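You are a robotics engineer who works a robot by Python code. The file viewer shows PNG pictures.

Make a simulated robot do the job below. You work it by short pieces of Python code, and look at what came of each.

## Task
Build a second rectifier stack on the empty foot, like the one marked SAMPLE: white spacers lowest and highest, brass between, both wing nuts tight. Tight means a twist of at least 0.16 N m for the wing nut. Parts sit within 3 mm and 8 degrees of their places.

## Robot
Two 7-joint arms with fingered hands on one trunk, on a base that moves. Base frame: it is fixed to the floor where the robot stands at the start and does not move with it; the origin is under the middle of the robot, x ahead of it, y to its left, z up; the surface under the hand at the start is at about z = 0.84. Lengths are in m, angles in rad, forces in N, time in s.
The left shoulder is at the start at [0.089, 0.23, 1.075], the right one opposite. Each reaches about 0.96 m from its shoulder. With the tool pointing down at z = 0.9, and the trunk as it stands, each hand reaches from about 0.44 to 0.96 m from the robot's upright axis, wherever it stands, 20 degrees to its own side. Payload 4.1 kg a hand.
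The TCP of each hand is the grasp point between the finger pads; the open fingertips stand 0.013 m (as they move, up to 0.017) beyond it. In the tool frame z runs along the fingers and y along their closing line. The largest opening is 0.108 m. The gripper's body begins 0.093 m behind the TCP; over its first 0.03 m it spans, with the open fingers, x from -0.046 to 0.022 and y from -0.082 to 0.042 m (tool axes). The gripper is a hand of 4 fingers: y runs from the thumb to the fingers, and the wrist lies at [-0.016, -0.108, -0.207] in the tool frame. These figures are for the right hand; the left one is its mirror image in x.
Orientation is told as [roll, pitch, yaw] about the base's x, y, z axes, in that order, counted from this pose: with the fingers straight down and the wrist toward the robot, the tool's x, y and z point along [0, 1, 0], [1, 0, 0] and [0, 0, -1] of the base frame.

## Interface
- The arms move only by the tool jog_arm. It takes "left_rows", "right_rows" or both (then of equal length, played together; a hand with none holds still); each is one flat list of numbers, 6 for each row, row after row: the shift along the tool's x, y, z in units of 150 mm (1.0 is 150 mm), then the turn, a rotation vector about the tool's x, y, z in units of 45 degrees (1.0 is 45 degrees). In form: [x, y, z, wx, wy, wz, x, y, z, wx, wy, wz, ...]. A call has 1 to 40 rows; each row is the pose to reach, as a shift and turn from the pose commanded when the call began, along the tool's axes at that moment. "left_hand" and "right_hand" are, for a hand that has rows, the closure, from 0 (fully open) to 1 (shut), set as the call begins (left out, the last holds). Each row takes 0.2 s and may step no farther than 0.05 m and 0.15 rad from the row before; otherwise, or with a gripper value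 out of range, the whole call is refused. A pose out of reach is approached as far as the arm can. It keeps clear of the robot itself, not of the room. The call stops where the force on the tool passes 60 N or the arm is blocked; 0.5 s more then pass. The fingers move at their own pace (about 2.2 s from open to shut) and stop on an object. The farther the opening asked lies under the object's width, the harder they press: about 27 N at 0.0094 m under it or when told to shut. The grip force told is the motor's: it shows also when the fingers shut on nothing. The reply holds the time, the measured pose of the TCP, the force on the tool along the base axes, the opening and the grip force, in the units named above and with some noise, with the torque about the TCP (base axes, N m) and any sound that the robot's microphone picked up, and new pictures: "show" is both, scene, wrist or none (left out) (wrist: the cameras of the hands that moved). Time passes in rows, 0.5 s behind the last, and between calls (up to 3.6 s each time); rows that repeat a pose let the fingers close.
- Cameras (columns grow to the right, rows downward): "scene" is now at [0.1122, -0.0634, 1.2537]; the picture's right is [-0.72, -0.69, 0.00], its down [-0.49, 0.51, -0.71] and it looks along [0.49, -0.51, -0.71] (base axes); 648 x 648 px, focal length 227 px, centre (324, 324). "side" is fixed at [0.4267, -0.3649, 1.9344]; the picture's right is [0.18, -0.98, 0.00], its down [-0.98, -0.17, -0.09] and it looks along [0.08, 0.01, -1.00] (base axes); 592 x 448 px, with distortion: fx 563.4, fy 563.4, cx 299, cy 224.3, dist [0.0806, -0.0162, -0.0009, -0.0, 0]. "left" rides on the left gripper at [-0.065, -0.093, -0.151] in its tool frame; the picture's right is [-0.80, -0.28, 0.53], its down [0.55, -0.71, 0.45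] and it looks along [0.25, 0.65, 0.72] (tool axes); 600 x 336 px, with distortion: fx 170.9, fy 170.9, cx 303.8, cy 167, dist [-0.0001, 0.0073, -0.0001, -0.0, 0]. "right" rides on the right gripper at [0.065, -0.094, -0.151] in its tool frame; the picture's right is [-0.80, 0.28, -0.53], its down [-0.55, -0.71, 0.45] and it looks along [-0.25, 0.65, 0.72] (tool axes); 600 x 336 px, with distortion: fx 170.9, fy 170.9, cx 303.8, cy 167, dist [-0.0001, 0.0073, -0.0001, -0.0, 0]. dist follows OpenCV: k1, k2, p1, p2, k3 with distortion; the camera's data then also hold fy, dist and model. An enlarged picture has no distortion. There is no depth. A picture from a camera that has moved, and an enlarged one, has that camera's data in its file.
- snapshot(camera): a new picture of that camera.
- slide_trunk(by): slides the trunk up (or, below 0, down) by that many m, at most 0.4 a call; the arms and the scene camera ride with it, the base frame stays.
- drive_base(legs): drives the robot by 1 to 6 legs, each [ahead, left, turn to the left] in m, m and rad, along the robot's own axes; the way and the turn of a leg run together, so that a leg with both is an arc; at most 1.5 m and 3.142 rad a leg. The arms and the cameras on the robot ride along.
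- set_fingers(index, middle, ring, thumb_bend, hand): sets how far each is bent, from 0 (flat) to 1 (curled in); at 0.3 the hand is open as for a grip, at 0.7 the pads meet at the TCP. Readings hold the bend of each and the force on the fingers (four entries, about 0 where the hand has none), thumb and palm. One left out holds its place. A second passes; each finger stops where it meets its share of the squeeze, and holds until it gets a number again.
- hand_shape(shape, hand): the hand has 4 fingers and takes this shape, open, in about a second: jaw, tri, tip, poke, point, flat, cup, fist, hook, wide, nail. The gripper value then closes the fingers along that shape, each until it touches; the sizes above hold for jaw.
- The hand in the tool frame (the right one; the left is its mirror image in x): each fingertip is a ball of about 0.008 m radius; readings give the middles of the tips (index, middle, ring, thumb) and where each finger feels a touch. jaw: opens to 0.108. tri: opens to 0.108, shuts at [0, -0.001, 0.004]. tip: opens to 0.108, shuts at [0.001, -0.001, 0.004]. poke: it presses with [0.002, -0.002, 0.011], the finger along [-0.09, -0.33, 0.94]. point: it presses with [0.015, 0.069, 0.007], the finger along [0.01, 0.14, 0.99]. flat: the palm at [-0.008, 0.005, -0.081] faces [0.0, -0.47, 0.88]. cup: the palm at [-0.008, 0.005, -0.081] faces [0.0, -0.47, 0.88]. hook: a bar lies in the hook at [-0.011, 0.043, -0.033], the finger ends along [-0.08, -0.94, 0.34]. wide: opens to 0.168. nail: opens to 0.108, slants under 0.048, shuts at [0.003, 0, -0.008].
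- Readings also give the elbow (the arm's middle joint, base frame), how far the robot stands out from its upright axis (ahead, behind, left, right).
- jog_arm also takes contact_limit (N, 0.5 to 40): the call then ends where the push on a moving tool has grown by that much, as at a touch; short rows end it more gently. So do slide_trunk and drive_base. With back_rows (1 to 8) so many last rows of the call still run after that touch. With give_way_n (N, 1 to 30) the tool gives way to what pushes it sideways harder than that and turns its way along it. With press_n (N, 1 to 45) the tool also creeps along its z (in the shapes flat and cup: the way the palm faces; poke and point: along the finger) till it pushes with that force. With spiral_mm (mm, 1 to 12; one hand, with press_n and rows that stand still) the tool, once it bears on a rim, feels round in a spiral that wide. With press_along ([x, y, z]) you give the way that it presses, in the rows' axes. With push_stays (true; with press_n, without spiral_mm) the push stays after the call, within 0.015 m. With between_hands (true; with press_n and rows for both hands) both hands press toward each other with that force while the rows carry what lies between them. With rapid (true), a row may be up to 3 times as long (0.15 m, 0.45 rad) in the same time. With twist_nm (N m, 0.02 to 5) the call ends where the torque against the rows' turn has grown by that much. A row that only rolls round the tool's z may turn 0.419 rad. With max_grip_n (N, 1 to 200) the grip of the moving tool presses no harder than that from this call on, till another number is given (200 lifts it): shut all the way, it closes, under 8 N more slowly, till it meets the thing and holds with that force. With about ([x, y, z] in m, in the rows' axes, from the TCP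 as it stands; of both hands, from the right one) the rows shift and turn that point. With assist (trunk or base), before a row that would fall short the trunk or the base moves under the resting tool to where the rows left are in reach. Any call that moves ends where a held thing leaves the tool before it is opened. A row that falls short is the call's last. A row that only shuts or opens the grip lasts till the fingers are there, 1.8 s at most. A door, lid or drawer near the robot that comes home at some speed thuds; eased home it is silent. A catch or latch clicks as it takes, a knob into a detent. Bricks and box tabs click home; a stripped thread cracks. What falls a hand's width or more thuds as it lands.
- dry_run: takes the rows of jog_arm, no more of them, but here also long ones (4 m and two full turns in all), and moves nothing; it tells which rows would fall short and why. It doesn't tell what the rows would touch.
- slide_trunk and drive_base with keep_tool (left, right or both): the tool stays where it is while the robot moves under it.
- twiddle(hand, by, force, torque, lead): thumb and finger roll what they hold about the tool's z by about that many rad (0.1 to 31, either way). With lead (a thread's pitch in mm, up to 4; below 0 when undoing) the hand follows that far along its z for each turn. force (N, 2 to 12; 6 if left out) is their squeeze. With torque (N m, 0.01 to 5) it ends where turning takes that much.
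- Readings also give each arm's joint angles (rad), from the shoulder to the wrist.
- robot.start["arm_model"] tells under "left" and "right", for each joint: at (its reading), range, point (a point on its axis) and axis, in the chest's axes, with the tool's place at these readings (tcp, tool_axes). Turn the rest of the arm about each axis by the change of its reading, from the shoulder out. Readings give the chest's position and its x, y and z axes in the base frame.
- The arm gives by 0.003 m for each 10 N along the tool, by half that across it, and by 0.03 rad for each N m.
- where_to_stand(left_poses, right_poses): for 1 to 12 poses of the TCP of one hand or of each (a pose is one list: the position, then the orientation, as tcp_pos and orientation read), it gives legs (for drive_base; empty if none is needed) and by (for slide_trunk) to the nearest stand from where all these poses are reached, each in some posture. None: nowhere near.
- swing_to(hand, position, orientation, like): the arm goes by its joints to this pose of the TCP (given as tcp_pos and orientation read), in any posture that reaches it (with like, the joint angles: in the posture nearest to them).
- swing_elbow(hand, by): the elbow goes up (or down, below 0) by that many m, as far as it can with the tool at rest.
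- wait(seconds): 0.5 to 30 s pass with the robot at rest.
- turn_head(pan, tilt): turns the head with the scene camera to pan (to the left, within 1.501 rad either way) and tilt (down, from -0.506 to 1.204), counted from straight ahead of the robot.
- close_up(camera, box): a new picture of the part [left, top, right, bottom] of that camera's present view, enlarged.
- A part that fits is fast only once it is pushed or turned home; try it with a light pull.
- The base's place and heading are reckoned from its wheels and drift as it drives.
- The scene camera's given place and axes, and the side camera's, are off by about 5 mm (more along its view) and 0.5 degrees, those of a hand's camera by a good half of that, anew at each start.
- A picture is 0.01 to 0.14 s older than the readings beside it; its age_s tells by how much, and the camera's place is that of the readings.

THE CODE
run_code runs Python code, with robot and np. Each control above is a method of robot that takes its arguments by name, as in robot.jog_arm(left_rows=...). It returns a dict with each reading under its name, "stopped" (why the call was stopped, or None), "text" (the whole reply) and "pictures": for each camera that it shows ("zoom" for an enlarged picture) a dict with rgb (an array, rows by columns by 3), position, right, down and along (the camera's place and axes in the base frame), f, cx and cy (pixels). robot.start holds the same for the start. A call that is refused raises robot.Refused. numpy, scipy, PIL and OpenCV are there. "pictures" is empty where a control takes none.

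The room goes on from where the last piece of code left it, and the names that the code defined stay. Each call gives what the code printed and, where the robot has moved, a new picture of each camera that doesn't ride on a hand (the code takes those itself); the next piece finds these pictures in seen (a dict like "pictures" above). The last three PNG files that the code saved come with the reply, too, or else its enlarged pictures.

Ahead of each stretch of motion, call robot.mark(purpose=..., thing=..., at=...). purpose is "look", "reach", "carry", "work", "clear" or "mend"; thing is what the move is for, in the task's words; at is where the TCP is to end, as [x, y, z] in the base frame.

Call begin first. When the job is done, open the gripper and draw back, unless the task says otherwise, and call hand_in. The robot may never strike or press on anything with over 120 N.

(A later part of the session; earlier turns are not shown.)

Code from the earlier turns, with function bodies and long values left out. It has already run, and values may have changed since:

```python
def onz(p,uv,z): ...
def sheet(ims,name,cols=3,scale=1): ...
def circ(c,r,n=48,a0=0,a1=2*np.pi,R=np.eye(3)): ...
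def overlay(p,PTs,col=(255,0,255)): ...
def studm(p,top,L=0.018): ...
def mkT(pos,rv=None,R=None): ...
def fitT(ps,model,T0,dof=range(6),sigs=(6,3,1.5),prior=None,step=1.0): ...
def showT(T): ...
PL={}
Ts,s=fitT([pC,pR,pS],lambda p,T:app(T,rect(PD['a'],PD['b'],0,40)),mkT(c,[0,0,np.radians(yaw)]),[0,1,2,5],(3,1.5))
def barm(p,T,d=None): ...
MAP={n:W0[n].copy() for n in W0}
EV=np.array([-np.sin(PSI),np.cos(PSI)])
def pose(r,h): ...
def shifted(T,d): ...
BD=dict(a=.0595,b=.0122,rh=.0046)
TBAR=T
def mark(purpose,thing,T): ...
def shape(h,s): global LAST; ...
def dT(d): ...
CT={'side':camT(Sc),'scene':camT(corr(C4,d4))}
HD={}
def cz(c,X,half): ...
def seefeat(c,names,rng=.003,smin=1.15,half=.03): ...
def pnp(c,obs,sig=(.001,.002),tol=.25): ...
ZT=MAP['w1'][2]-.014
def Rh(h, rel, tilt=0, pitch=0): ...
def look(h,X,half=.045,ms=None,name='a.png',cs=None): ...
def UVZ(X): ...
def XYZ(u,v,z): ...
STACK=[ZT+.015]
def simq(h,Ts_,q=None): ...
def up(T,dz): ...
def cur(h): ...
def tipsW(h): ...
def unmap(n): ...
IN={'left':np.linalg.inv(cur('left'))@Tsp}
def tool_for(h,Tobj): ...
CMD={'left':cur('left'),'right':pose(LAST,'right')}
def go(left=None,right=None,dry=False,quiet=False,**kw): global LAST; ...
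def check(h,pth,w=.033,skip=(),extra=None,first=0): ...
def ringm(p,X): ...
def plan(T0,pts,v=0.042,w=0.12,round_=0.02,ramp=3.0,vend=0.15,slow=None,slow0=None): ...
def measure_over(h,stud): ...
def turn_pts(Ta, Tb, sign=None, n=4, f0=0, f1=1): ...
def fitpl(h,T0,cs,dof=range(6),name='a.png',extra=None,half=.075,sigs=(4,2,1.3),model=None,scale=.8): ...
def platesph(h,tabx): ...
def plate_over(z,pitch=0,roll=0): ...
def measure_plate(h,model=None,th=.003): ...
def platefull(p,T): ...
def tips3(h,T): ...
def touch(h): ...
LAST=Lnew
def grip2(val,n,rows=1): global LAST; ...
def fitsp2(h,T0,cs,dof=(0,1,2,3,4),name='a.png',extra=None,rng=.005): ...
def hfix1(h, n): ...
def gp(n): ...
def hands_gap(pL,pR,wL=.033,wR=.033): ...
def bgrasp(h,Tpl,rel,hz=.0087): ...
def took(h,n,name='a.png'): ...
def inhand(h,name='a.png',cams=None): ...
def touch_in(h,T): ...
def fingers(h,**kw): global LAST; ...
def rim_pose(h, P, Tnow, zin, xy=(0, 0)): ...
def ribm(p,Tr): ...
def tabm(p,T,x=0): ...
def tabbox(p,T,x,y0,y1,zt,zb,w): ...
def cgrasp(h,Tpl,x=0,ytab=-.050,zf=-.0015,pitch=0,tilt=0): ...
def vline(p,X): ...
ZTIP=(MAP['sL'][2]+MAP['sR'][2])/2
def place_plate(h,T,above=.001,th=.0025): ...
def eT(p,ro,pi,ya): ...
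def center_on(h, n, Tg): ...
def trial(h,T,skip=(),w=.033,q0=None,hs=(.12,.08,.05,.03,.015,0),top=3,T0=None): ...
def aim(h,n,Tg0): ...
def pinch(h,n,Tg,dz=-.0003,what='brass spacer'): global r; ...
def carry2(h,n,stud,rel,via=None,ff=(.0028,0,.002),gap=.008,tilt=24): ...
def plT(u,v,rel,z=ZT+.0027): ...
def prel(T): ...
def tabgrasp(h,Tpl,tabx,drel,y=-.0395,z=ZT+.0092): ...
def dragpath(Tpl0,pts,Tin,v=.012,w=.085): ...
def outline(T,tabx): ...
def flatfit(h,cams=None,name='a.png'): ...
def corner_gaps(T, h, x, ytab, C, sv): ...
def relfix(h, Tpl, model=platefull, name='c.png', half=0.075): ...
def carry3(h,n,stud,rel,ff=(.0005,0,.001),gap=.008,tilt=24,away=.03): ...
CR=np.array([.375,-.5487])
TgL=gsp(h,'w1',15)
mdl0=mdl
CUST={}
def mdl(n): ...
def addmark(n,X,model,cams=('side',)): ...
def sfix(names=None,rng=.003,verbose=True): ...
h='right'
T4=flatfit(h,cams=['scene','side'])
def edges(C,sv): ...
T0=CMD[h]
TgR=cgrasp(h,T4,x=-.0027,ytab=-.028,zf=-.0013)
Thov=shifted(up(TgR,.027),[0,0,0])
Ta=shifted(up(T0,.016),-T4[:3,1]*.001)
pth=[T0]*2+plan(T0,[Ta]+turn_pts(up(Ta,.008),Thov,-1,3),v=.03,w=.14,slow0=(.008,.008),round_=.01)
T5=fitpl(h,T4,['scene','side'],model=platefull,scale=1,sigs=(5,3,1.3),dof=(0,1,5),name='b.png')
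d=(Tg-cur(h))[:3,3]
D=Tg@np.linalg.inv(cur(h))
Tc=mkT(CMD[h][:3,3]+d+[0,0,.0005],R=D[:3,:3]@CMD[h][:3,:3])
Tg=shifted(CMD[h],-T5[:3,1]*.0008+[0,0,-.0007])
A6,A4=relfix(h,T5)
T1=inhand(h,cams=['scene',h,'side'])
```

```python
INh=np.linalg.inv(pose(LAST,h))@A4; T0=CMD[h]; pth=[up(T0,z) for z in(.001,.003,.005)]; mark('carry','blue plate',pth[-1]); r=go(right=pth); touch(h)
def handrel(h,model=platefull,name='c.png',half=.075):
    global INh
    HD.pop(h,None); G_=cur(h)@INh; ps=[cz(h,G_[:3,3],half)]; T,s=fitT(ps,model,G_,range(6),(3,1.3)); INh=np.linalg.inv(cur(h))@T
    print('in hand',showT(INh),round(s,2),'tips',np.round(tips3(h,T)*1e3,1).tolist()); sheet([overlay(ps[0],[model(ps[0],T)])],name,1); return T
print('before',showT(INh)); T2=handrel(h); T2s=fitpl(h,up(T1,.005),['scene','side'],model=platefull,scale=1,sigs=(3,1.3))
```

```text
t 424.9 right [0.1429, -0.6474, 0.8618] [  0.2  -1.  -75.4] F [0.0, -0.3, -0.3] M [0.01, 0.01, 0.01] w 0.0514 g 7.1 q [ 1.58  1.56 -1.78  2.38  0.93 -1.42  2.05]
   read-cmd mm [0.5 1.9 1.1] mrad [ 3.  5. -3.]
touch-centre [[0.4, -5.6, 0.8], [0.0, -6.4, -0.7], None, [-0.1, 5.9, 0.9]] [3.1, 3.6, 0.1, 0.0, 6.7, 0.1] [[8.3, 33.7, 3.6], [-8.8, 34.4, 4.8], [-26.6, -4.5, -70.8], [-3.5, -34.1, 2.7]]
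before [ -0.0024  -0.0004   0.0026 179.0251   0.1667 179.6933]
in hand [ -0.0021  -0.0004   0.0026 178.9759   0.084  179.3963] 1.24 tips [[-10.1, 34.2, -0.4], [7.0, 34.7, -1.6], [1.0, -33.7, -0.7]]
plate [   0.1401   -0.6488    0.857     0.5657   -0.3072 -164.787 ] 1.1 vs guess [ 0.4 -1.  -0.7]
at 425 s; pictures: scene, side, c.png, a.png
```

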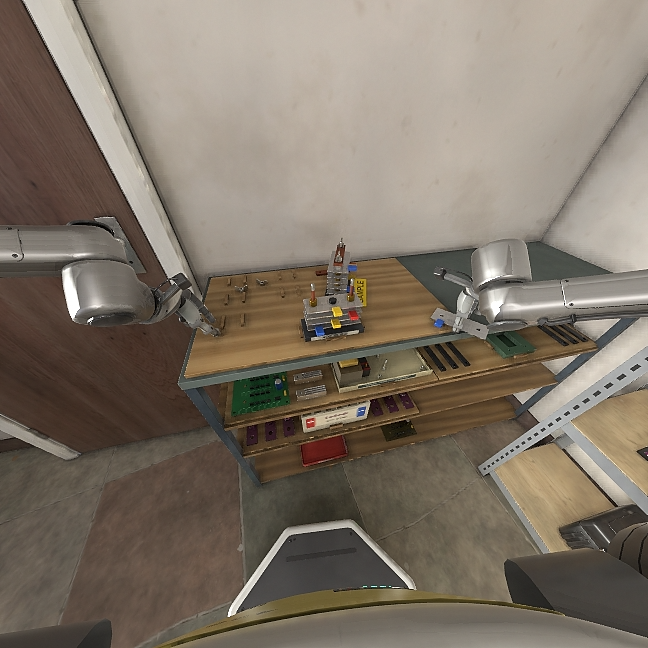

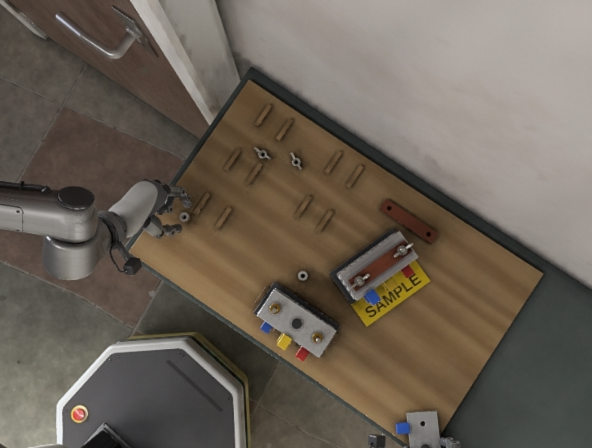

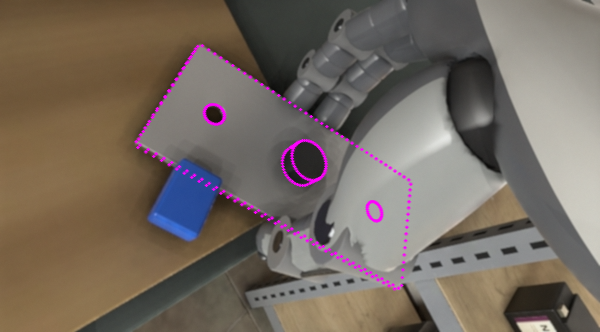

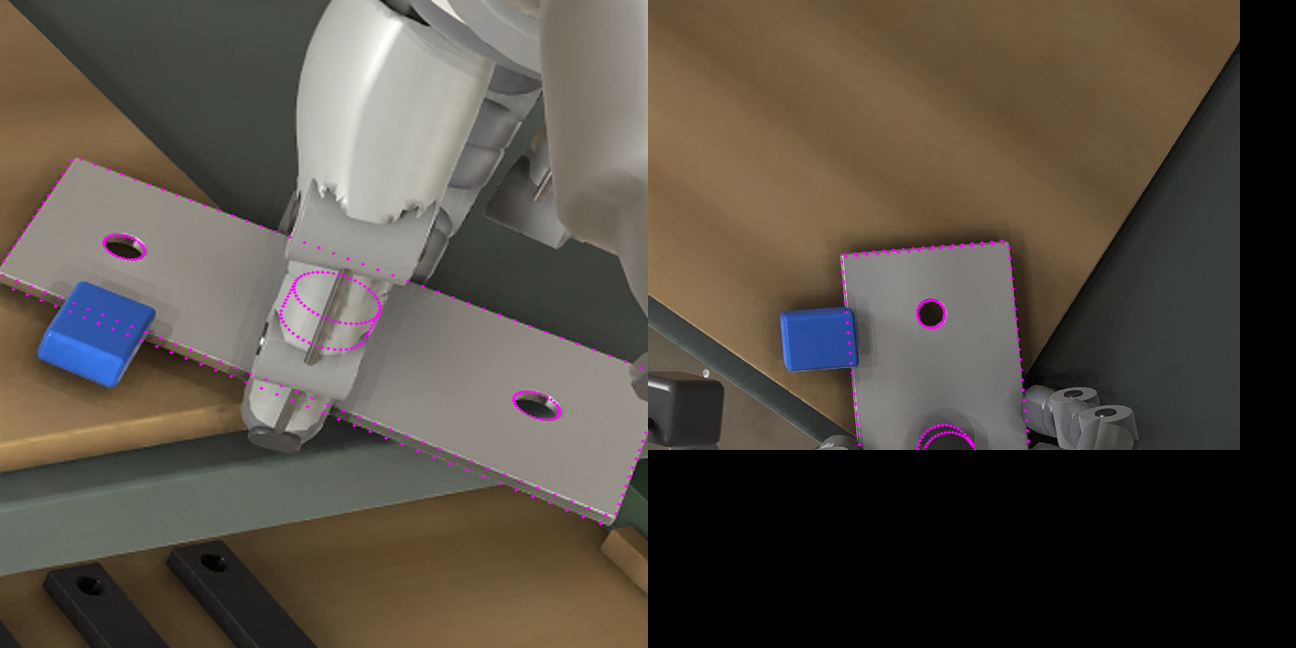

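```python
IN[h]=INh.copy(); MAP.pop('dtop',None)
Tp=plate_over(ZTIP+.0025+.008); Th=shifted(tool_for(h,Tp),[.0005,0,.001]); T0=CMD[h]
a=mkT(XYZ(.425,-.49,.905),R=Rh(h,-42,0,-.9)); b=mkT(XYZ(.445,-.41,.985),R=Rh(h,-18,0,-.9)); c=mkT(np.r_[XYZ(.45,-.335,0)[:2],Th[2,3]+.022],R=Th[:3,:3])
pth=plan(T0,[up(T0,.016),a,b,c,up(Th,.018),Th],v=.03,w=.10,round_=.016,slow=(.012,.008),slow0=(.004,.012))
check(h,pth,w=.056,extra=platesph(h,-.04),first=1); print(hands_gap([CMD['left']],pth,.033,.056), np.round([(x[:3,3]-T0[:3,3])*1e3 for x in pth[:4]],1).tolist())
mark('carry','blue plate',Th); r=go(right=pth)
T3=measure_plate(h,platefull,.0025); touch(h); print(np.round(tips3(h,T3)*1e3,1).tolist(),showT(IN[h]))
```

```text
right 19 q [ 1.94  1.05 -1.53  2.29  1.28 -1.28  1.63] margin 0.12(j4) err 0.0000 dq 0.09 elb [ 0.21 -0.54  1.24]
    [('sL', (8.0, 34)), ('sR', (8.0, 34)), ('table', (17.3, 0)), ('stack', (52.8, 34)), ('sample', (55.5, 23))]
(185, 18) [[0.3, 0.2, 5.6], [7.2, 4.3, 19.5], [27.6, 16.5, 31.5], [49.9, 30.7, 45.5]]
t 429.3 right [0.3329, -0.3692, 1.0005] [  0.   -0.5 -24.3] F [-0.7, -0.1, -0.9] M [0.0, 0.02, 0.01] w 0.0513 g 6.9 q [ 1.93  1.03 -1.53  2.28  1.27 -1.28  1.63]
   read-cmd mm [ 2.9  1.5 -1.7] mrad [ 2.  9. -1.]
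Traceback (most recent call last):
  File "code85", line 3, in measure_plate
    sfix(verbose=False); hfix(h,[n for n in near(footT(ZT)[:3,3],14) if n not in('sL','sR')],.003); print('true-cmd',np.round((cur(h)-CMD[h])[:3,3]*1e3,1),LAST[h+'_finger forces'],LAST[h+'_fingertips'][0],LAST[h+'_fingertips'][3])
    ~~~~^^^^^^^^^^^^^^^
  File "code214", line 11, in sfix
    obs=seefeat('scene',names or [n for n in MAP if n[0] in 'wbsdh'],rng); d,obs=pnp('scene',obs,(.001,.0015)); CT['scene']=CT['scene']@dT(d)
                                                                                 ~~~^^^^^^^^^^^^^^^^^^^^^^^^^^
  File "code42", line 49, in pnp
    d=least_squares(f,np.zeros(6),loss='cauchy',x_scale=1e-3).x
      ~~~~~~~~~~~~~^^^^^^^^^^^^^^^^^^^^^^^^^^^^^^^^^^^^^^^^^^
  File "code42", line 48, in <lambda>
    f=lambda d:np.r_[np.concatenate([(proj(withT(b,T@dT(d)),MAP[o[0]])-o[1])/.06 for o in obs]),d/np.array([sig[0]]*3+[sig[1]]*3)]
                     ~~~~~~~~~~~~~~^^^^^^^^^^^^^^^^^^^^^^^^^^^^^^^^^^^^^^^^^^^^^^^^^^^^^^^^^^^^
ValueError: need at least one array to concatenate
at 429 s; pictures: scene, side, 2620_zoom.png, 2621_zoom.png, 2622_zoom.png
```

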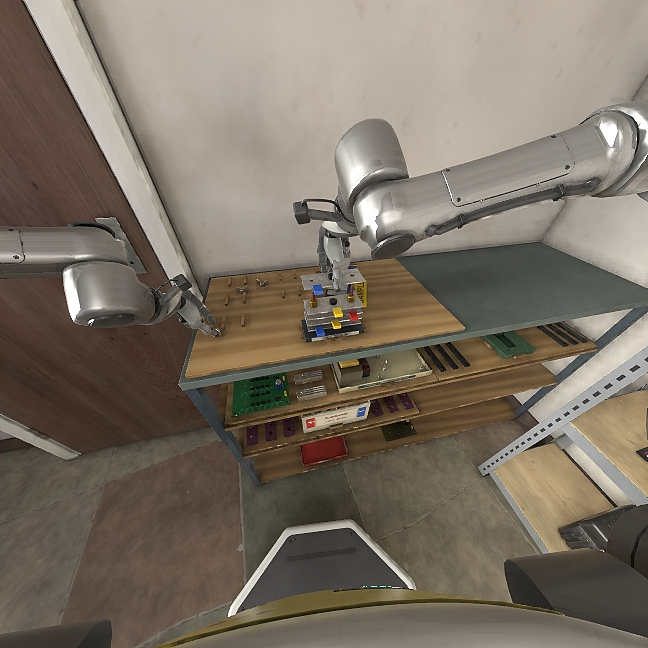

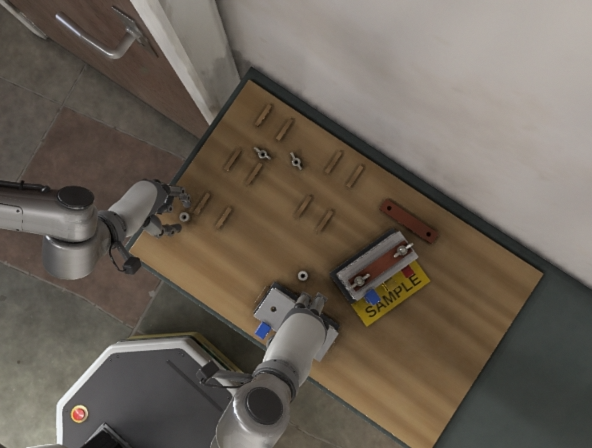

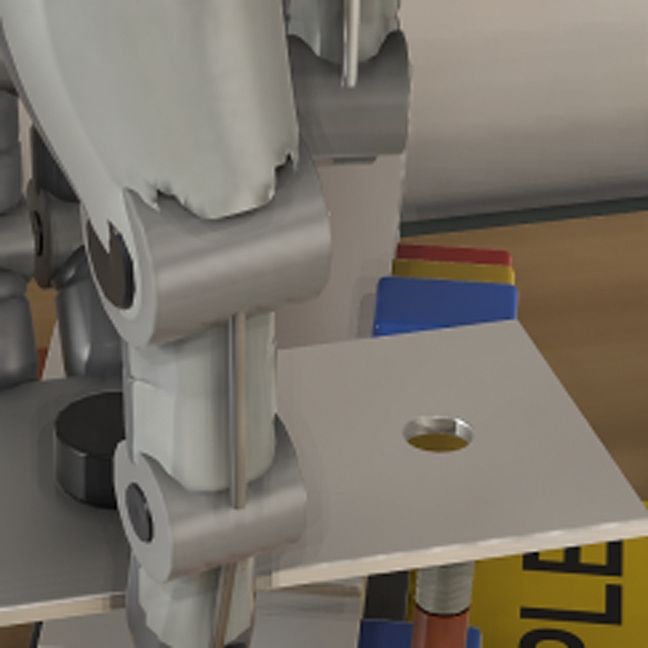

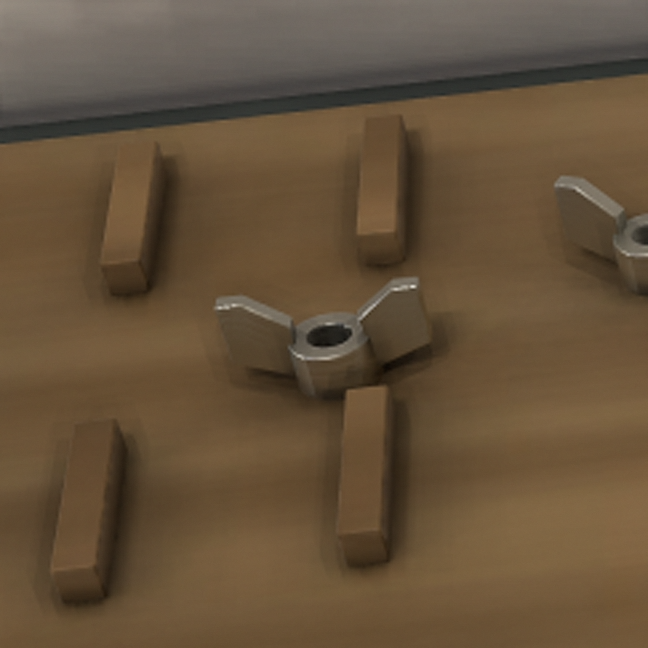

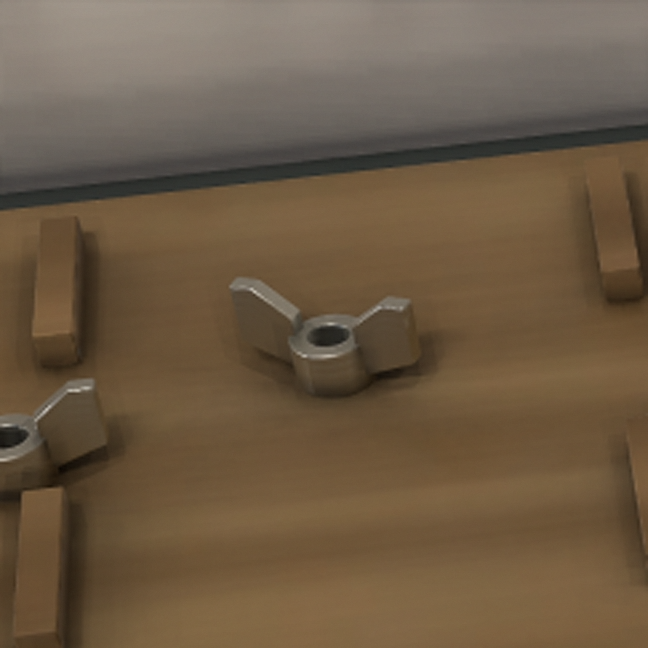

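```python
OFFS={'sn1':np.array([-.0011,.0009,0]),'sn2':np.array([-.0014,.001,0])}
MAP['dtop']=plate_over(STACK[-1]+.0085)[:3,3]+[-.0005,-.0006,0]
MAP['kL']=np.r_[MAP['sL'][:2],STACK[-1]+.014]+[.0007,.0001,.0006]; MAP['kR']=np.r_[MAP['sR'][:2],STACK[-1]+.014]+[.0004,.0003,.0005]
CUST['kL']=CUST['kR']=lambda p,X:ringm(p,X)
def sfix(names=None,rng=.003,verbose=True):
    names=names or [n for n in MAP if n[0] in 'wbsdk' or n.startswith('hbl')]
    obs=seefeat('scene',[n for n in names if n not in OFFS],rng)+seefeat('scene',[n for n in names if n in OFFS],rng,smin=.85)
    if not obs: print('scene: none'); return
    keep={k:MAP[k].copy() for k in OFFS if k in MAP}
    for k in keep: MAP[k]=keep[k]+OFFS[k]
    d,obs2=pnp('scene',obs,(.001,.0015)); MAP.update(keep); CT['scene']=CT['scene']@dT(d)
    if verbose: print('scene',np.round(d*1e3,1),[(o[0],round(o[2],2)) for o in obs],[o[0] for o in obs2])
sfix(); sfix()
T3=measure_plate(h,platefull,.0025); touch(h); print(np.round(tips3(h,T3)*1e3,1).tolist(),showT(IN[h]))
ps=[cz('side',MAP['sL'],.015),cz('scene',MAP['sL']-[0,0,.01],.03),cz('scene',MAP['sR']-[0,0,.01],.03)]; sheet([overlay(p,[platefull(p,T3),studm(p,MAP['sL'],.03),studm(p,MAP['sR'],.03)]) for p in ps],'b.png',3)
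```

```text
scene [-0.8 -1.2 -0.2  0.9 -0.6 -0.2] [('dtop', np.float64(1.47)), ('kL', np.float64(1.19)), ('kR', np.float64(1.28))] ['dtop', 'kL', 'kR']
scene [-0.1 -0.2 -0.2 -0.4  0.2 -0.5] [('dtop', np.float64(1.51)), ('kL', np.float64(1.23)), ('kR', np.float64(1.31)), ('sn1', np.float64(1.05)), ('sn2', np.float64(0.99))] ['dtop', 'kL', 'kR', 'sn1', 'sn2']
right true-read mm [-0.1 -0.5  1.3] rot mrad [ 1.5  1.4 -5.1] ['hbarA', 'w1']
true-cmd [ 2.8  1.  -0.4] [3.1, 3.6, 0.0, 0.0, 6.7, 0.1] [0.0083, 0.0337, 0.0036] [-0.0035, -0.0341, 0.0027]
plate [   0.3317   -0.3718    0.997    -0.1048   -0.7283 -113.587 ] 1.03 vs guess [ 0.1 -0.3 -2.3]
sL hole bottom - stud, u v z mm [2.8 2.  5.7]
sR hole bottom - stud, u v z mm [2.9 2.  6.9]
rel foot rpy [-0.1  -0.73  0.04]
touch-centre [[0.8, -5.4, 0.8], [-0.1, -6.0, -1.1], None, [0.5, 6.1, 0.2]] [3.1, 3.6, 0.0, 0.0, 6.7, 0.1] [[8.3, 33.7, 3.6], [-8.8, 34.4, 4.8], [-26.6, -4.4, -70.8], [-3.5, -34.1, 2.7]]
[[-10.3, 33.9, 1.7], [6.8, 34.5, 0.4], [0.9, -34.0, 1.8]] [ -0.0023  -0.0002   0.0049 179.3412   0.4967 179.5041]
at 429 s; pictures: a.png, b.png
```

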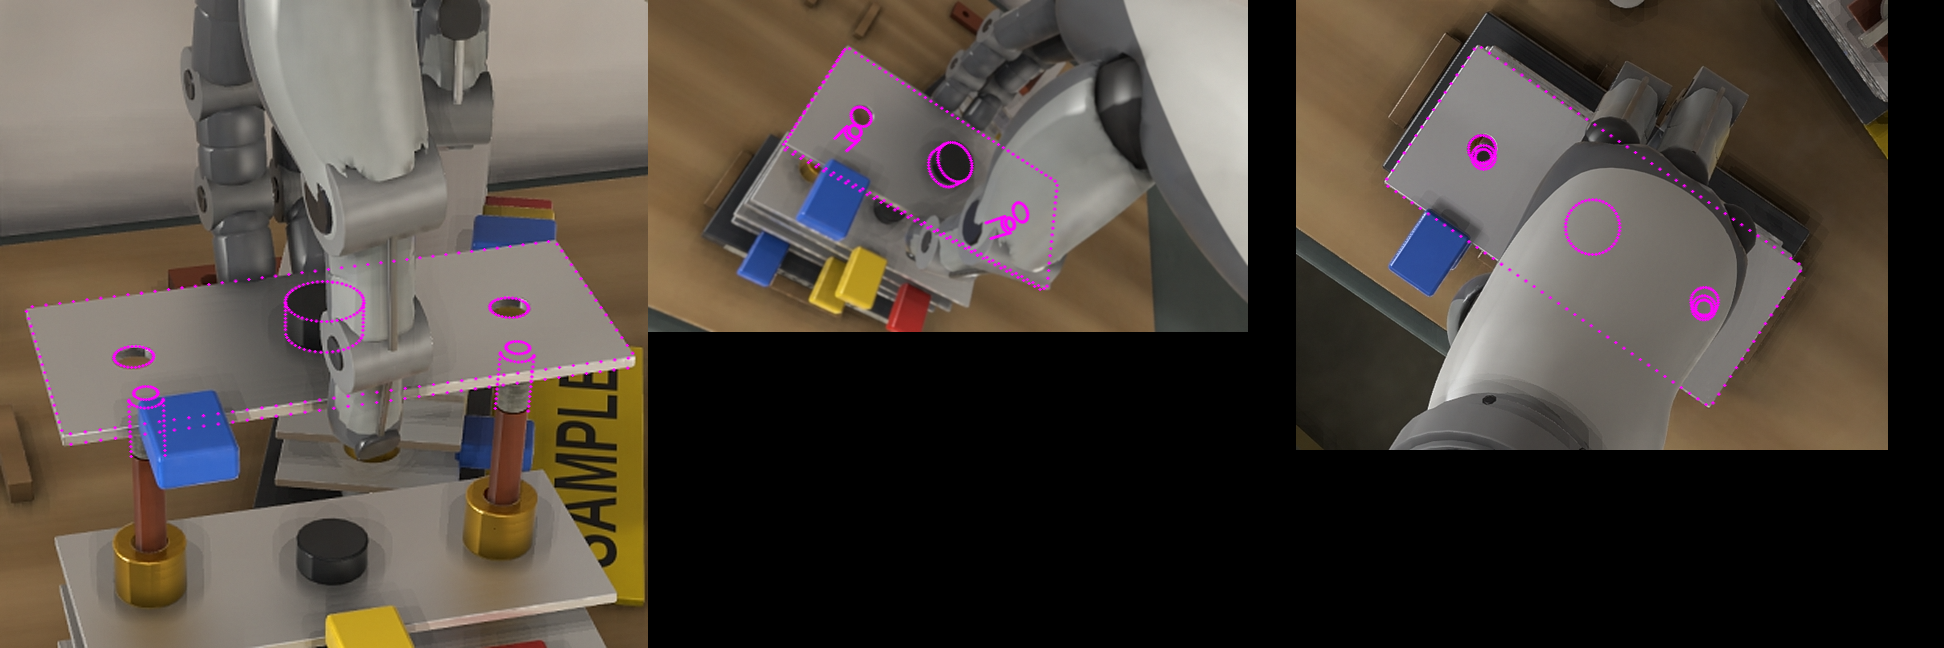

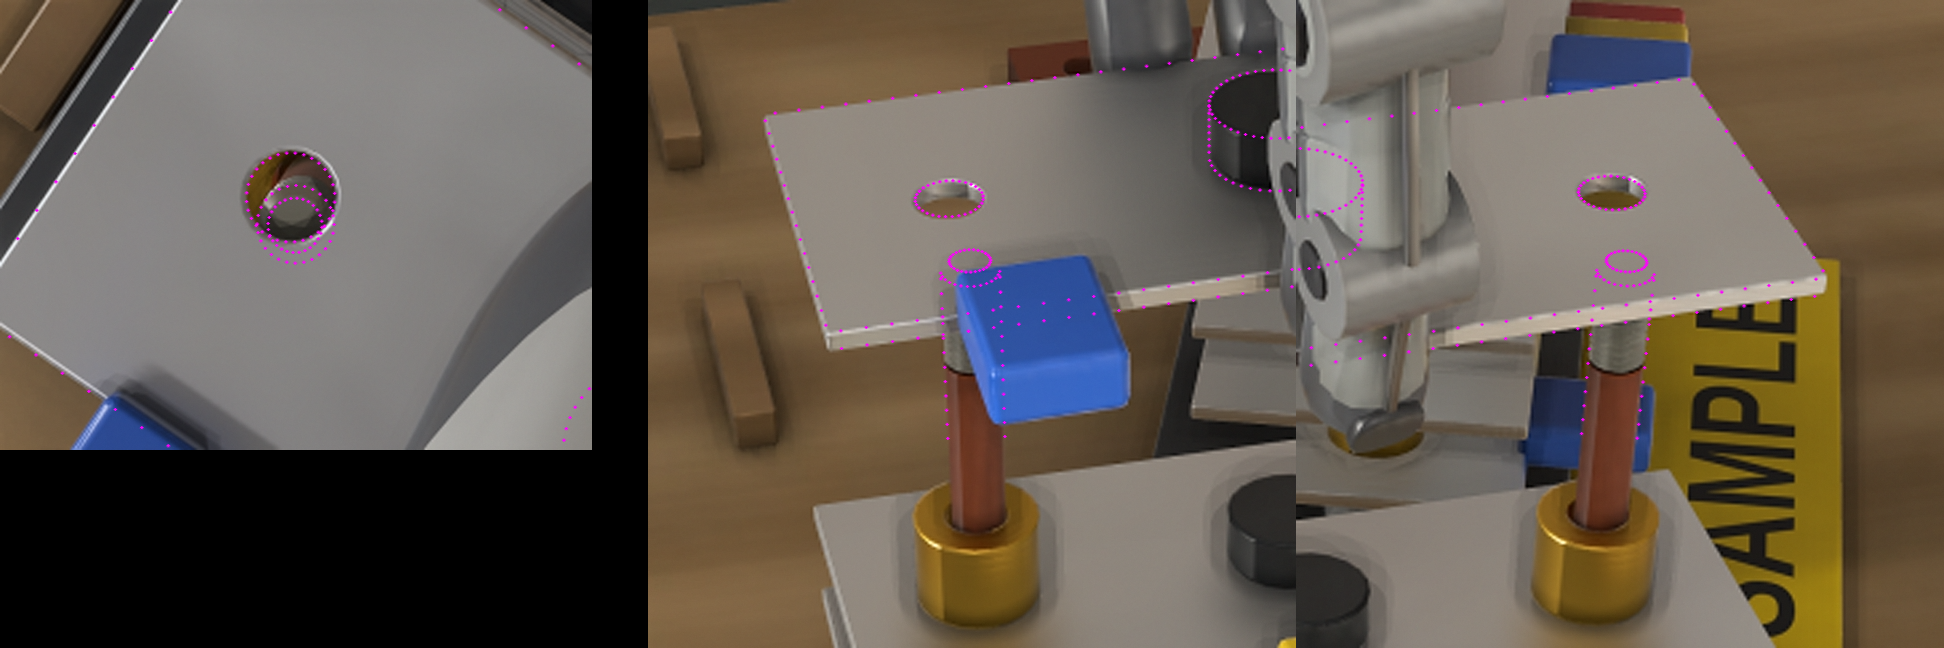

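```python
p=ps[0]; X=onz(p,(295,210),ZTIP); print(np.round((X-MAP['sL'])*1e3,1))
for s_ in('sL','sR'): MAP[s_]=MAP[s_]+[.0009,0,0]
HD.pop(h,None); _=handrel(h)
T3=fitpl(h,T3,['scene','side'],model=platefull,scale=1,sigs=(3,1.3)); IN[h]=np.linalg.inv(cur(h))@T3
pth,seat=place_plate(h,T3,above=.002); print(np.round((pth[0]-CMD[h])[:3,3]*1e3,1),seat)
mark('carry','blue plate',pth[-1]); r=go(right=pth,contact_limit=4); print(r['stopped'],seat,np.round(pth[-1][:3,3],4))
touch(h); T4=fitpl(h,cur(h)@IN[h],['scene','side'],model=platefull,scale=1,sigs=(5,3,1.3)); _=handrel(h)
```

```text
[1.6 0.3 0. ]
in hand [ -0.0019  -0.0009   0.0021 178.9989   0.3368 179.5178] 1.1 tips [[-9.9, 34.8, -0.8], [7.1, 35.3, -2.1], [1.3, -33.1, -1.1]]
plate [   0.3316   -0.3715    0.9972   -0.3822   -1.0839 -113.9453] 1.14 vs guess [-0.1  0.3  0.2]
[-2.5 -1.1 -0.9] 0.948
t 432.2 right [0.3291, -0.3698, 0.9525] [  0.9  -0.7 -24.3] F [-0.8, 0.8, -0.5] M [-0.02, 0.0, 0.03] w 0.0513 g 7.2 q [ 1.85  1.02 -1.58  2.33  1.13 -1.26  1.71]
   read-cmd mm [ 1.6  2.  -2.6] mrad [ 0. 12. -6.]
None 0.948 [ 0.3275 -0.3718  0.9551]
touch-centre [[1.0, -5.7, 0.9], [-0.1, -6.4, -0.4], None, [-0.4, 6.1, 1.0]] [3.0, 3.6, 0.1, 0.0, 6.8, 0.0] [[8.3, 33.7, 3.6], [-8.8, 34.4, 4.8], [-26.6, -4.4, -70.8], [-3.5, -34.1, 2.7]]
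plate [   0.3287   -0.3715    0.9499   -0.116    -0.5649 -113.9052] 1.11 vs guess [0.9 0.5 0.8]
in hand [ -0.0018  -0.0013   0.0017 178.8315   0.3996 179.345 ] 1.08 tips [[-9.7, 35.2, -1.1], [7.4, 35.7, -2.4], [1.3, -32.7, -1.7]]
at 432 s; pictures: scene, side, a.png, c.png
```

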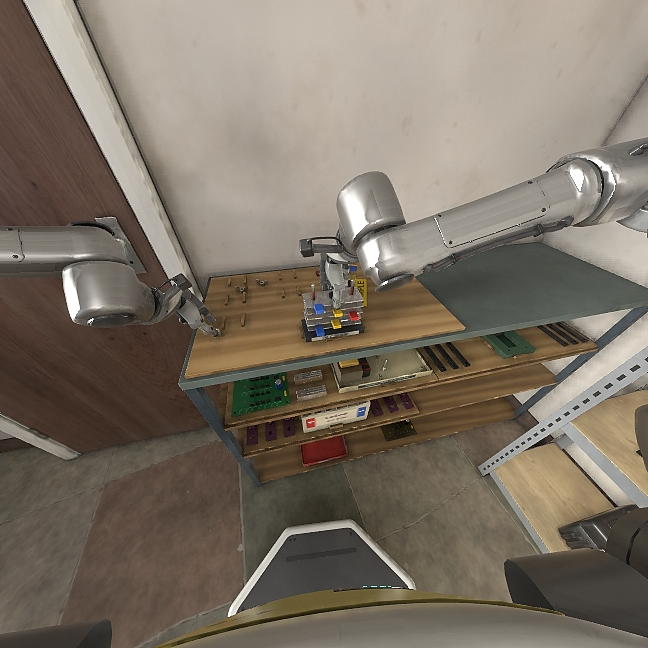

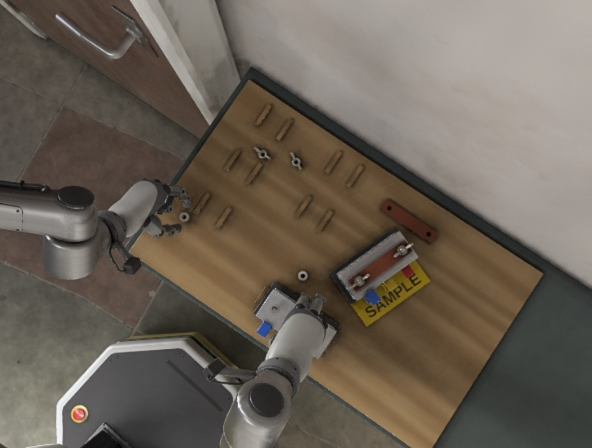

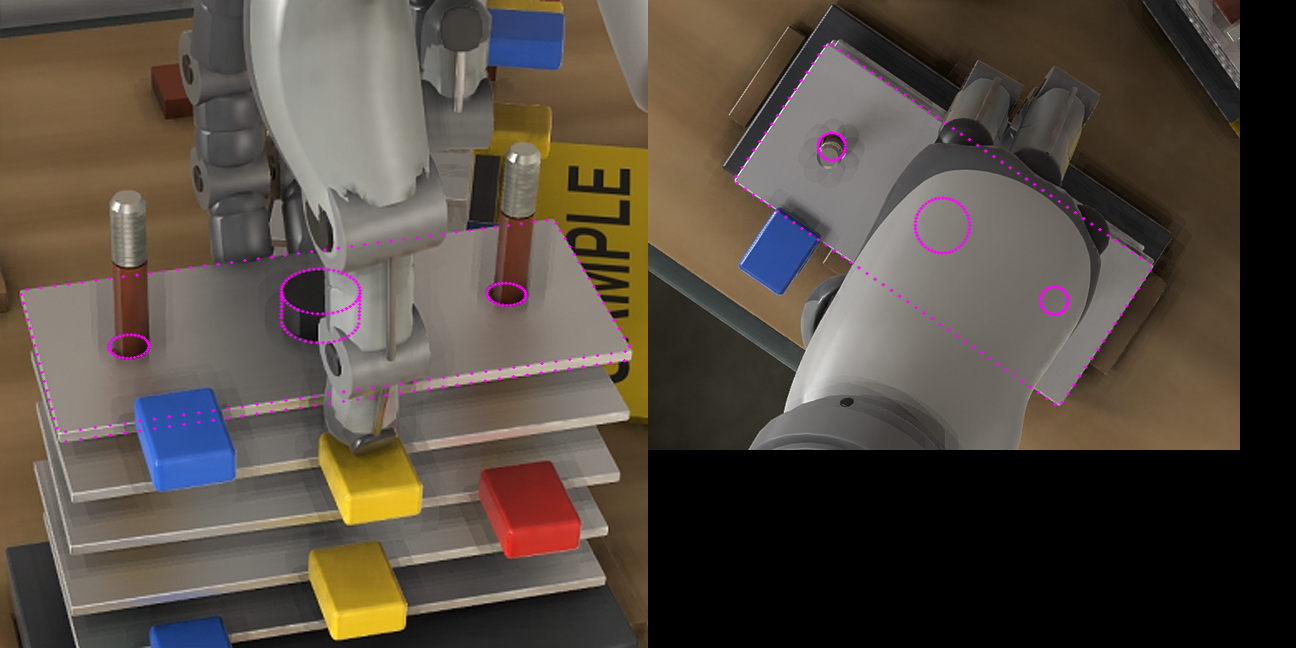

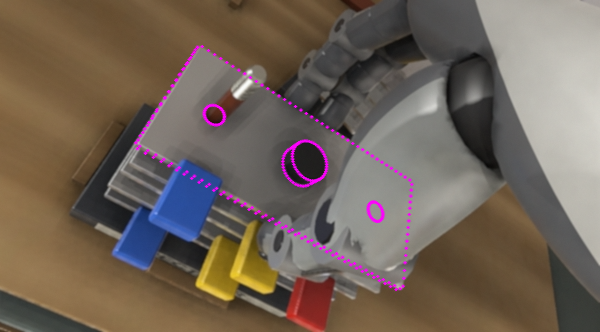

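```python
STACK.append(.9485); T0=CMD[h]; Tu=up(T0,.062); Tp=mkT(XYZ(.47,-.44,1.02),R=Rh(h,5,0))
pth=[T0]*2+plan(T0,[Tu,shifted(up(Tu,.012),np.r_[-.05*EV,0]),Tp],v=.04,slow0=(.012,.012)); check(h,pth,w=.069,first=4); mark('clear','blue plate',Tp); r=go(right=pth,right_hand=.36)
for k in('kL','kR','dtop'): MAP.pop(k,None)
sfix(); T5=fitpl(h,plate_over(STACK[-1]),['scene','side'],model=platefull,name='b.png',scale=1)
for s_ in('sL','sR'):
    ps=[cz('scene',MAP[s_],.02),cz('side',MAP[s_],.02)]; T,sc=fitT(ps,lambda p,T:studm(p,T[:3,3]),mkT(MAP[s_],[0,0,0]),[0,1,2],(3,1.3)); print(s_,np.round((T[:3,3]-MAP[s_])*1e3,1),round(sc,2))
pa=cz('scene',(TBAR@np.r_[-.05,0,-.005,1])[:3],.025); pb=cz('scene',(Ts@np.r_[-.06,0,.02,1])[:3],.025); pc=cz('side',TBAR[:3,3],.07)
sheet([overlay(pa,[barm(pa,TBAR)]),pb,overlay(pc,[barm(pc,TBAR)])],'a.png',3); print(showT(Ts),UVZ(Ts[:3,3]),UVZ(TBAR[:3,3]))
```

```text
right 13 q [ 1.82  1.52 -1.55  2.14  1.48 -1.04  0.89] margin 0.17(j4) err 0.0000 dq 0.13 elb [ 0.07 -0.65  1.21]
    [('stack', (28.9, 0)), ('sR', (41.1, 0)), ('sL', (49.4, 0)), ('sample', (53.4, 0)), ('foot', (117.9, 0))]
t 436.3 right [0.2549, -0.5892, 1.0189] [ -0.2   0.5 -18.7] F [1.3, 0.0, -1.0] M [-0.01, 0.0, 0.0] w 0.0695 g 0.1 q [ 1.82  1.5  -1.54  2.13  1.47 -1.06  0.9 ]
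   read-cmd mm [ 0.7  2.3 -1.1] mrad [-1.  9. -2.]
scene [ 0.  -0.3  0.2 -0.7  0.7  0.3] [('sL', np.float64(1.39)), ('sR', np.float64(1.74)), ('sS', np.float64(1.3)), ('sn1', np.float64(1.05)), ('sn2', np.float64(0.99))] ['sL', 'sR', 'sS', 'sn1', 'sn2']
plate [   0.3287   -0.3713    0.9491   -0.362    -0.0232 -113.5703] 1.78 vs guess [-0.5  1.2  0.6]
sL [-0.5  0.2  0.3] 1.09
sR [-0.6  0.3  0.3] 1.2
[  0.4531  -0.4952   0.95     0.       0.     -44.2294] [[ 0.6136 -0.272   0.95  ]] [[ 0.7249 -0.2834  0.8603]]
at 436 s; pictures: scene, side, b.png, a.png
```

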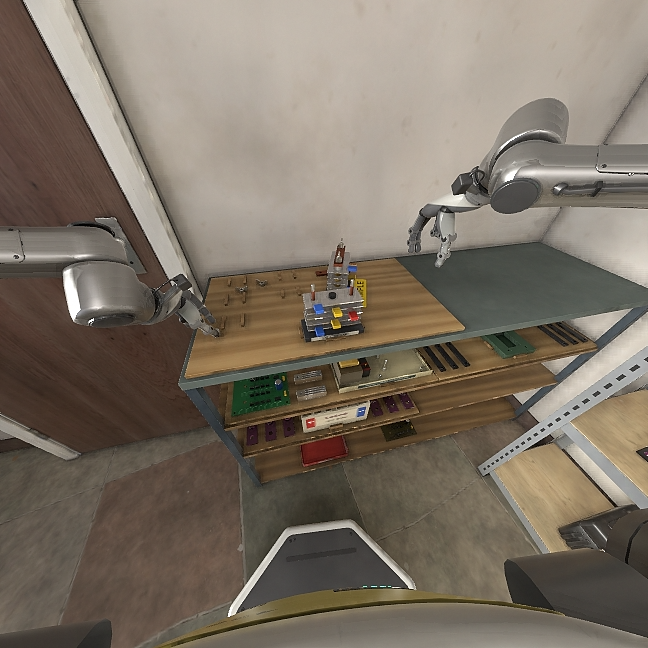

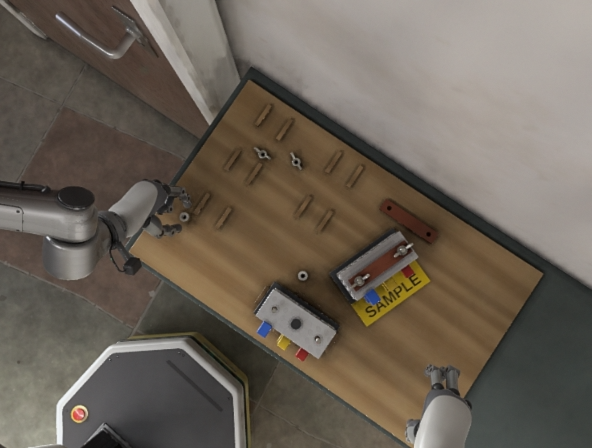

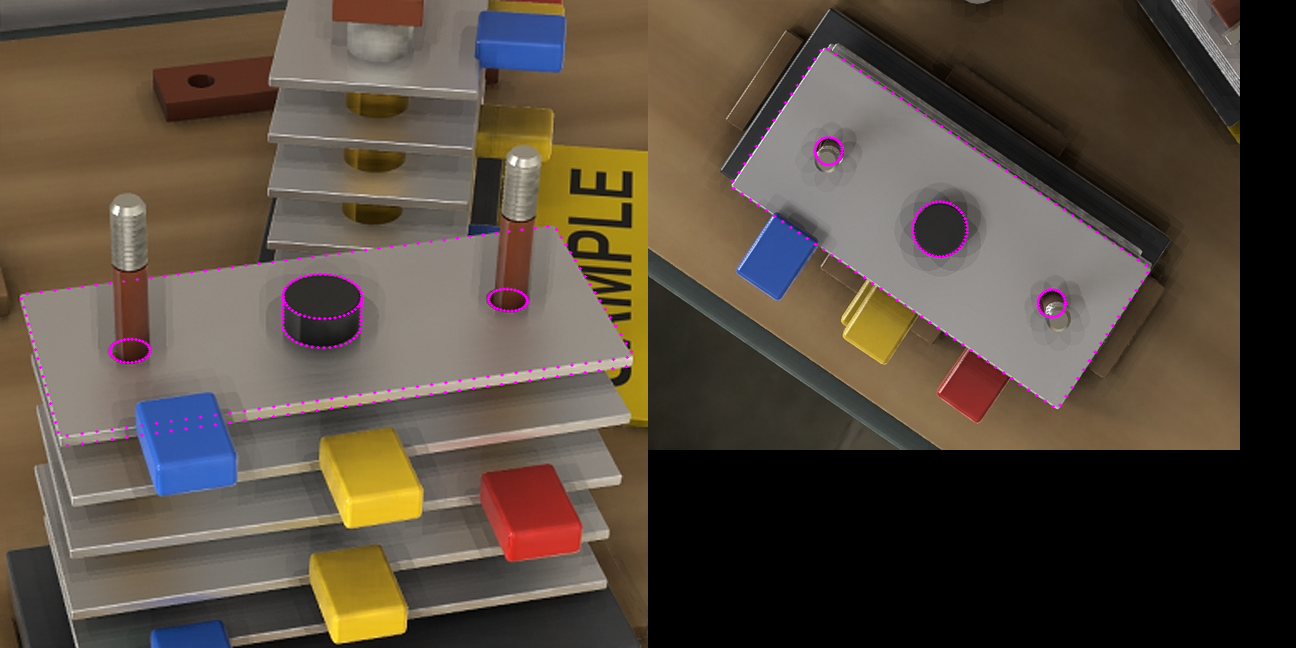

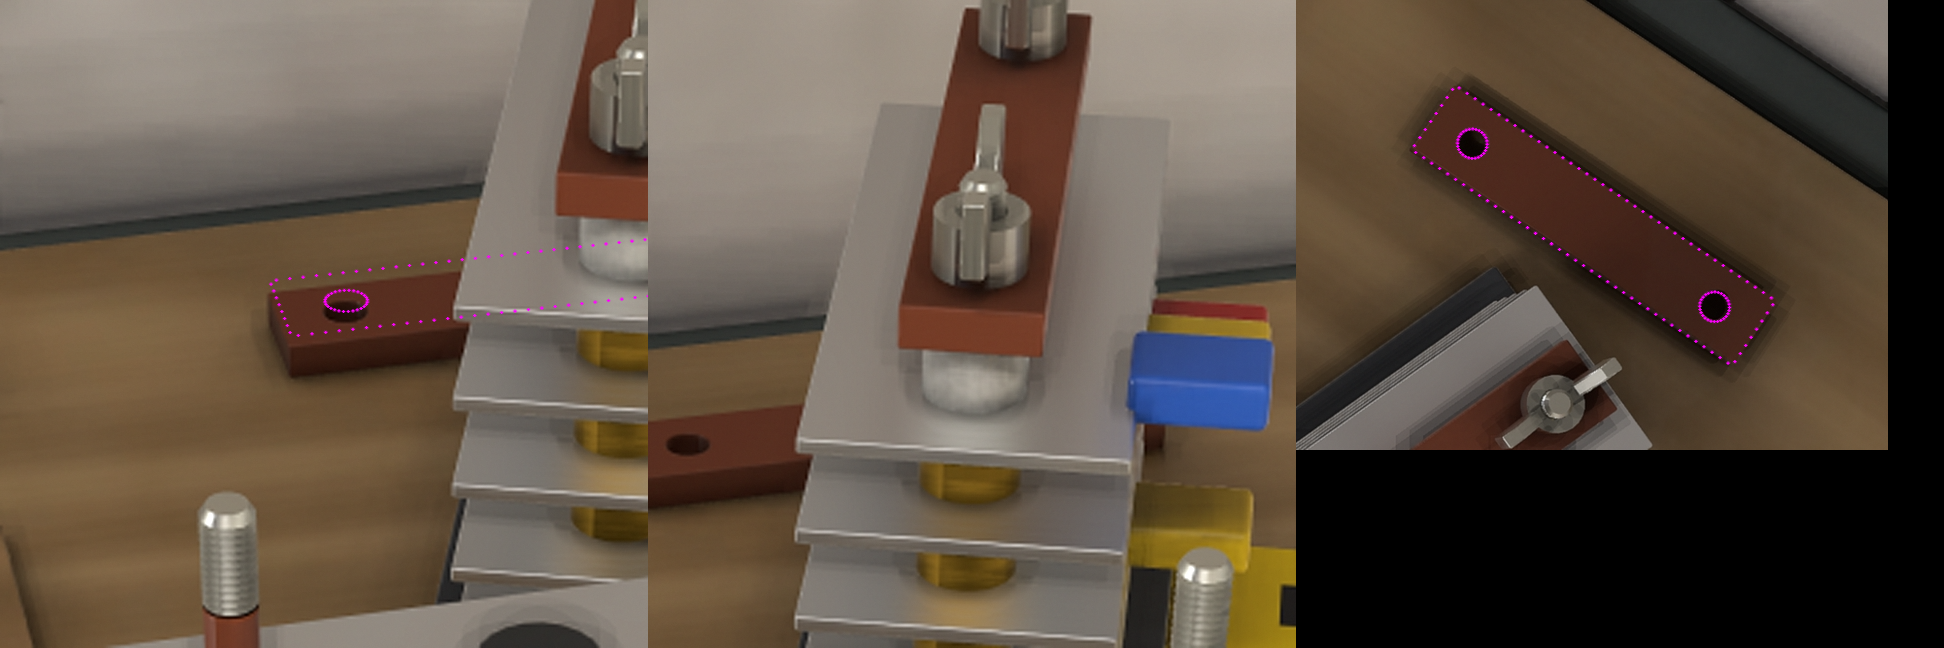

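```python
for s_ in('sL','sR'): MAP[s_]=MAP[s_]+[-.0005,.00025,.0002]
STACK[-1]=.9489; addmark('dtop',(T5@np.r_[0,0,.008,1])[:3],mdl0('dbl2'),('side','scene'))
TBAR[2,3]=ZT+.0078
for s_,x in(('A',-.045),('B',.045)): addmark('hbar'+s_,(TBAR@np.r_[x,0,0,1])[:3],lambda p,X:circ(X,BD['rh'],28))
for o in seefeat('scene',['hbarA'],.003,smin=0): print(o[0],round(o[2],2),np.round(o[3]*1e3,1))
h='left'; n='w1'; Tg=aim(h,n,TgL)
```

```text
dtop [-0.3 -0.1  0. ] 1.54
hbarA [ 0.4 -0.5  0. ] 1.68
hbarB [ 0.7 -0.6  0. ] 1.63
hbarA 1.75 [-0.3  0.7  0. ]
left true-read mm [ 0.5 -0.8  0.3] rot mrad [ 0.6  0.  -0.8] ['w1', 'w3', 'hbarA', 'hbarB']
spacer [ 0.4799 -0.1249  0.864   0.      0.      0.    ] 1.54 vs guess [-0.7  0.7  0. ]
left true-read mm [ 0.7 -0.7  0. ]
true-cmd hfix [-0.7 -1.2 -0.5] one [-0.5 -1.2 -0.8] move [  0.5   1.2 -16.5] ball z there [11.9 12.4] [-0.0001, 0.024, 0.0037] [0.0016, -0.0237, 0.0026]
at 436 s; pictures: c.png
```

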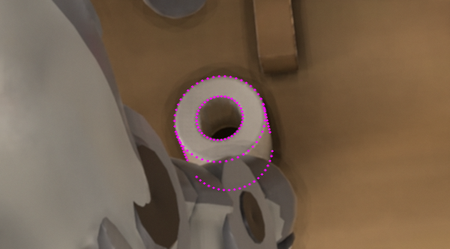

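```python
off=pinch(h,n,Tg,dz=-.0009,what='white spacer')
ok=abs(off[0])<.002 and LAST['left_finger forces'][0]>1.8 and LAST['left_width']>.010
if ok:
    unmap(n); pth,Th=carry2(h,n,'sR',0,via=XYZ(.465,-.11,1.045),ff=(.0005,0,.001)); print(hands_gap(pth,[CMD['right']],.018,.069))
    mark('carry','white spacer',Th); r=go(left=pth); touch(h); T3=measure_over(h,'sR')
```

```text
t 438.1 left [0.4809, -0.1238, 0.8648] [-23.9   0.2  -8.8] F [0.1, -0.6, 0.2] M [0.0, 0.0, -0.01] w 0.0341 g 0.1 q [ 1.77  1.41 -1.79  2.15 -2.12  0.86 -1.22]
  STOPPED stopped in row 4 (left hand): the force on the tool changed by as much as was asked; the commanded pose now lies on the row's line, as far along as the tool got
   read-cmd mm [-1.  -1.1 -0.1] mrad [ 2.  4. -3.]
stopped in row 4 (left hand): the force on the tool changed by as much as was asked; the commanded pose now lies on the row's line, as far along as the tool got [0.1, 0.0, 0.1, 0.1, 0.0, 0.1]
t 440.2 left [0.4809, -0.1238, 0.8647] [-23.9   0.2  -8.8] F [0.7, 0.1, 0.5] M [0.05, -0.02, -0.02] w 0.0125 g 6.5 q [ 1.77  1.41 -1.79  2.15 -2.12  0.86 -1.22]
   read-cmd mm [-1.  -1.1 -0.2] mrad [ 2.  4. -3.]
touch-centre [[1.4, -4.5, -0.5], None, None, [-0.3, 6.1, 0.5]] [5.9, 0.1, 0.0, 0.0, 6.0, 0.1] [[-1.1, 13.5, 4.2], [9.3, -2.6, -59.0], [26.9, -6.5, -67.3], [0.1, -14.5, 3.2]]
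spacer [ 0.4819 -0.1256  0.8639  0.      0.      0.    ] 1.26 vs guess [1.8 0.  0. ]
[  -0.0012    0.0013    0.0014 -156.3886    3.7694   82.0131] off pinch line [ 0.3  1.8 -0.1] balls under top [2.6 2.1]
left 18 q [ 2.12  0.7  -1.61  1.74 -1.71  1.02 -1.25] margin 0.35(j4) err 0.0000 dq 0.11 elb [0.33 0.17 1.29]
    [('sR', (5.5, 28)), ('sL', (37.4, 14)), ('stack', (45.0, 28)), ('ribs', (67.3, 0)), ('sample', (67.8, 28))]
(97, 15)
t 445.1 left [0.3099, -0.4133, 1.0115] [-24.2   0.1 -24. ] F [-0.1, -0.1, -0.3] M [0.01, 0.0, -0.01] w 0.0135 g 6.1 q [ 2.11  0.71 -1.6   1.74 -1.71  1.02 -1.25]
   read-cmd mm [-0.7 -1.8 -0.7] mrad [-2.  2. -7.]
touch-centre [[1.3, -4.5, 0.0], None, None, [0.6, 7.8, 0.0]] [6.0, 0.0, 0.1, 0.1, 6.0, 0.1] [[-1.1, 13.5, 4.2], [9.5, -2.3, -64.3], [26.9, -4.3, -70.6], [0.1, -14.5, 3.2]]
left true-read mm [-0.6  0.6  0.3] rot mrad [-0.7  0.3  1. ] ['sL', 'sS']
true-cmd [-1.4 -1.2 -0.4] [-0.0011, 0.0135, 0.0042] [0.0001, -0.0145, 0.0032]
spacer [  0.3093  -0.4144   1.0125  -0.104    0.2867 -15.2306] 0.88 vs guess [-0.5  0.3  1.5]
bore bottom - stud mm [-1.4 -0.9 10.1]
at 445 s; pictures: scene, side, a.png
```

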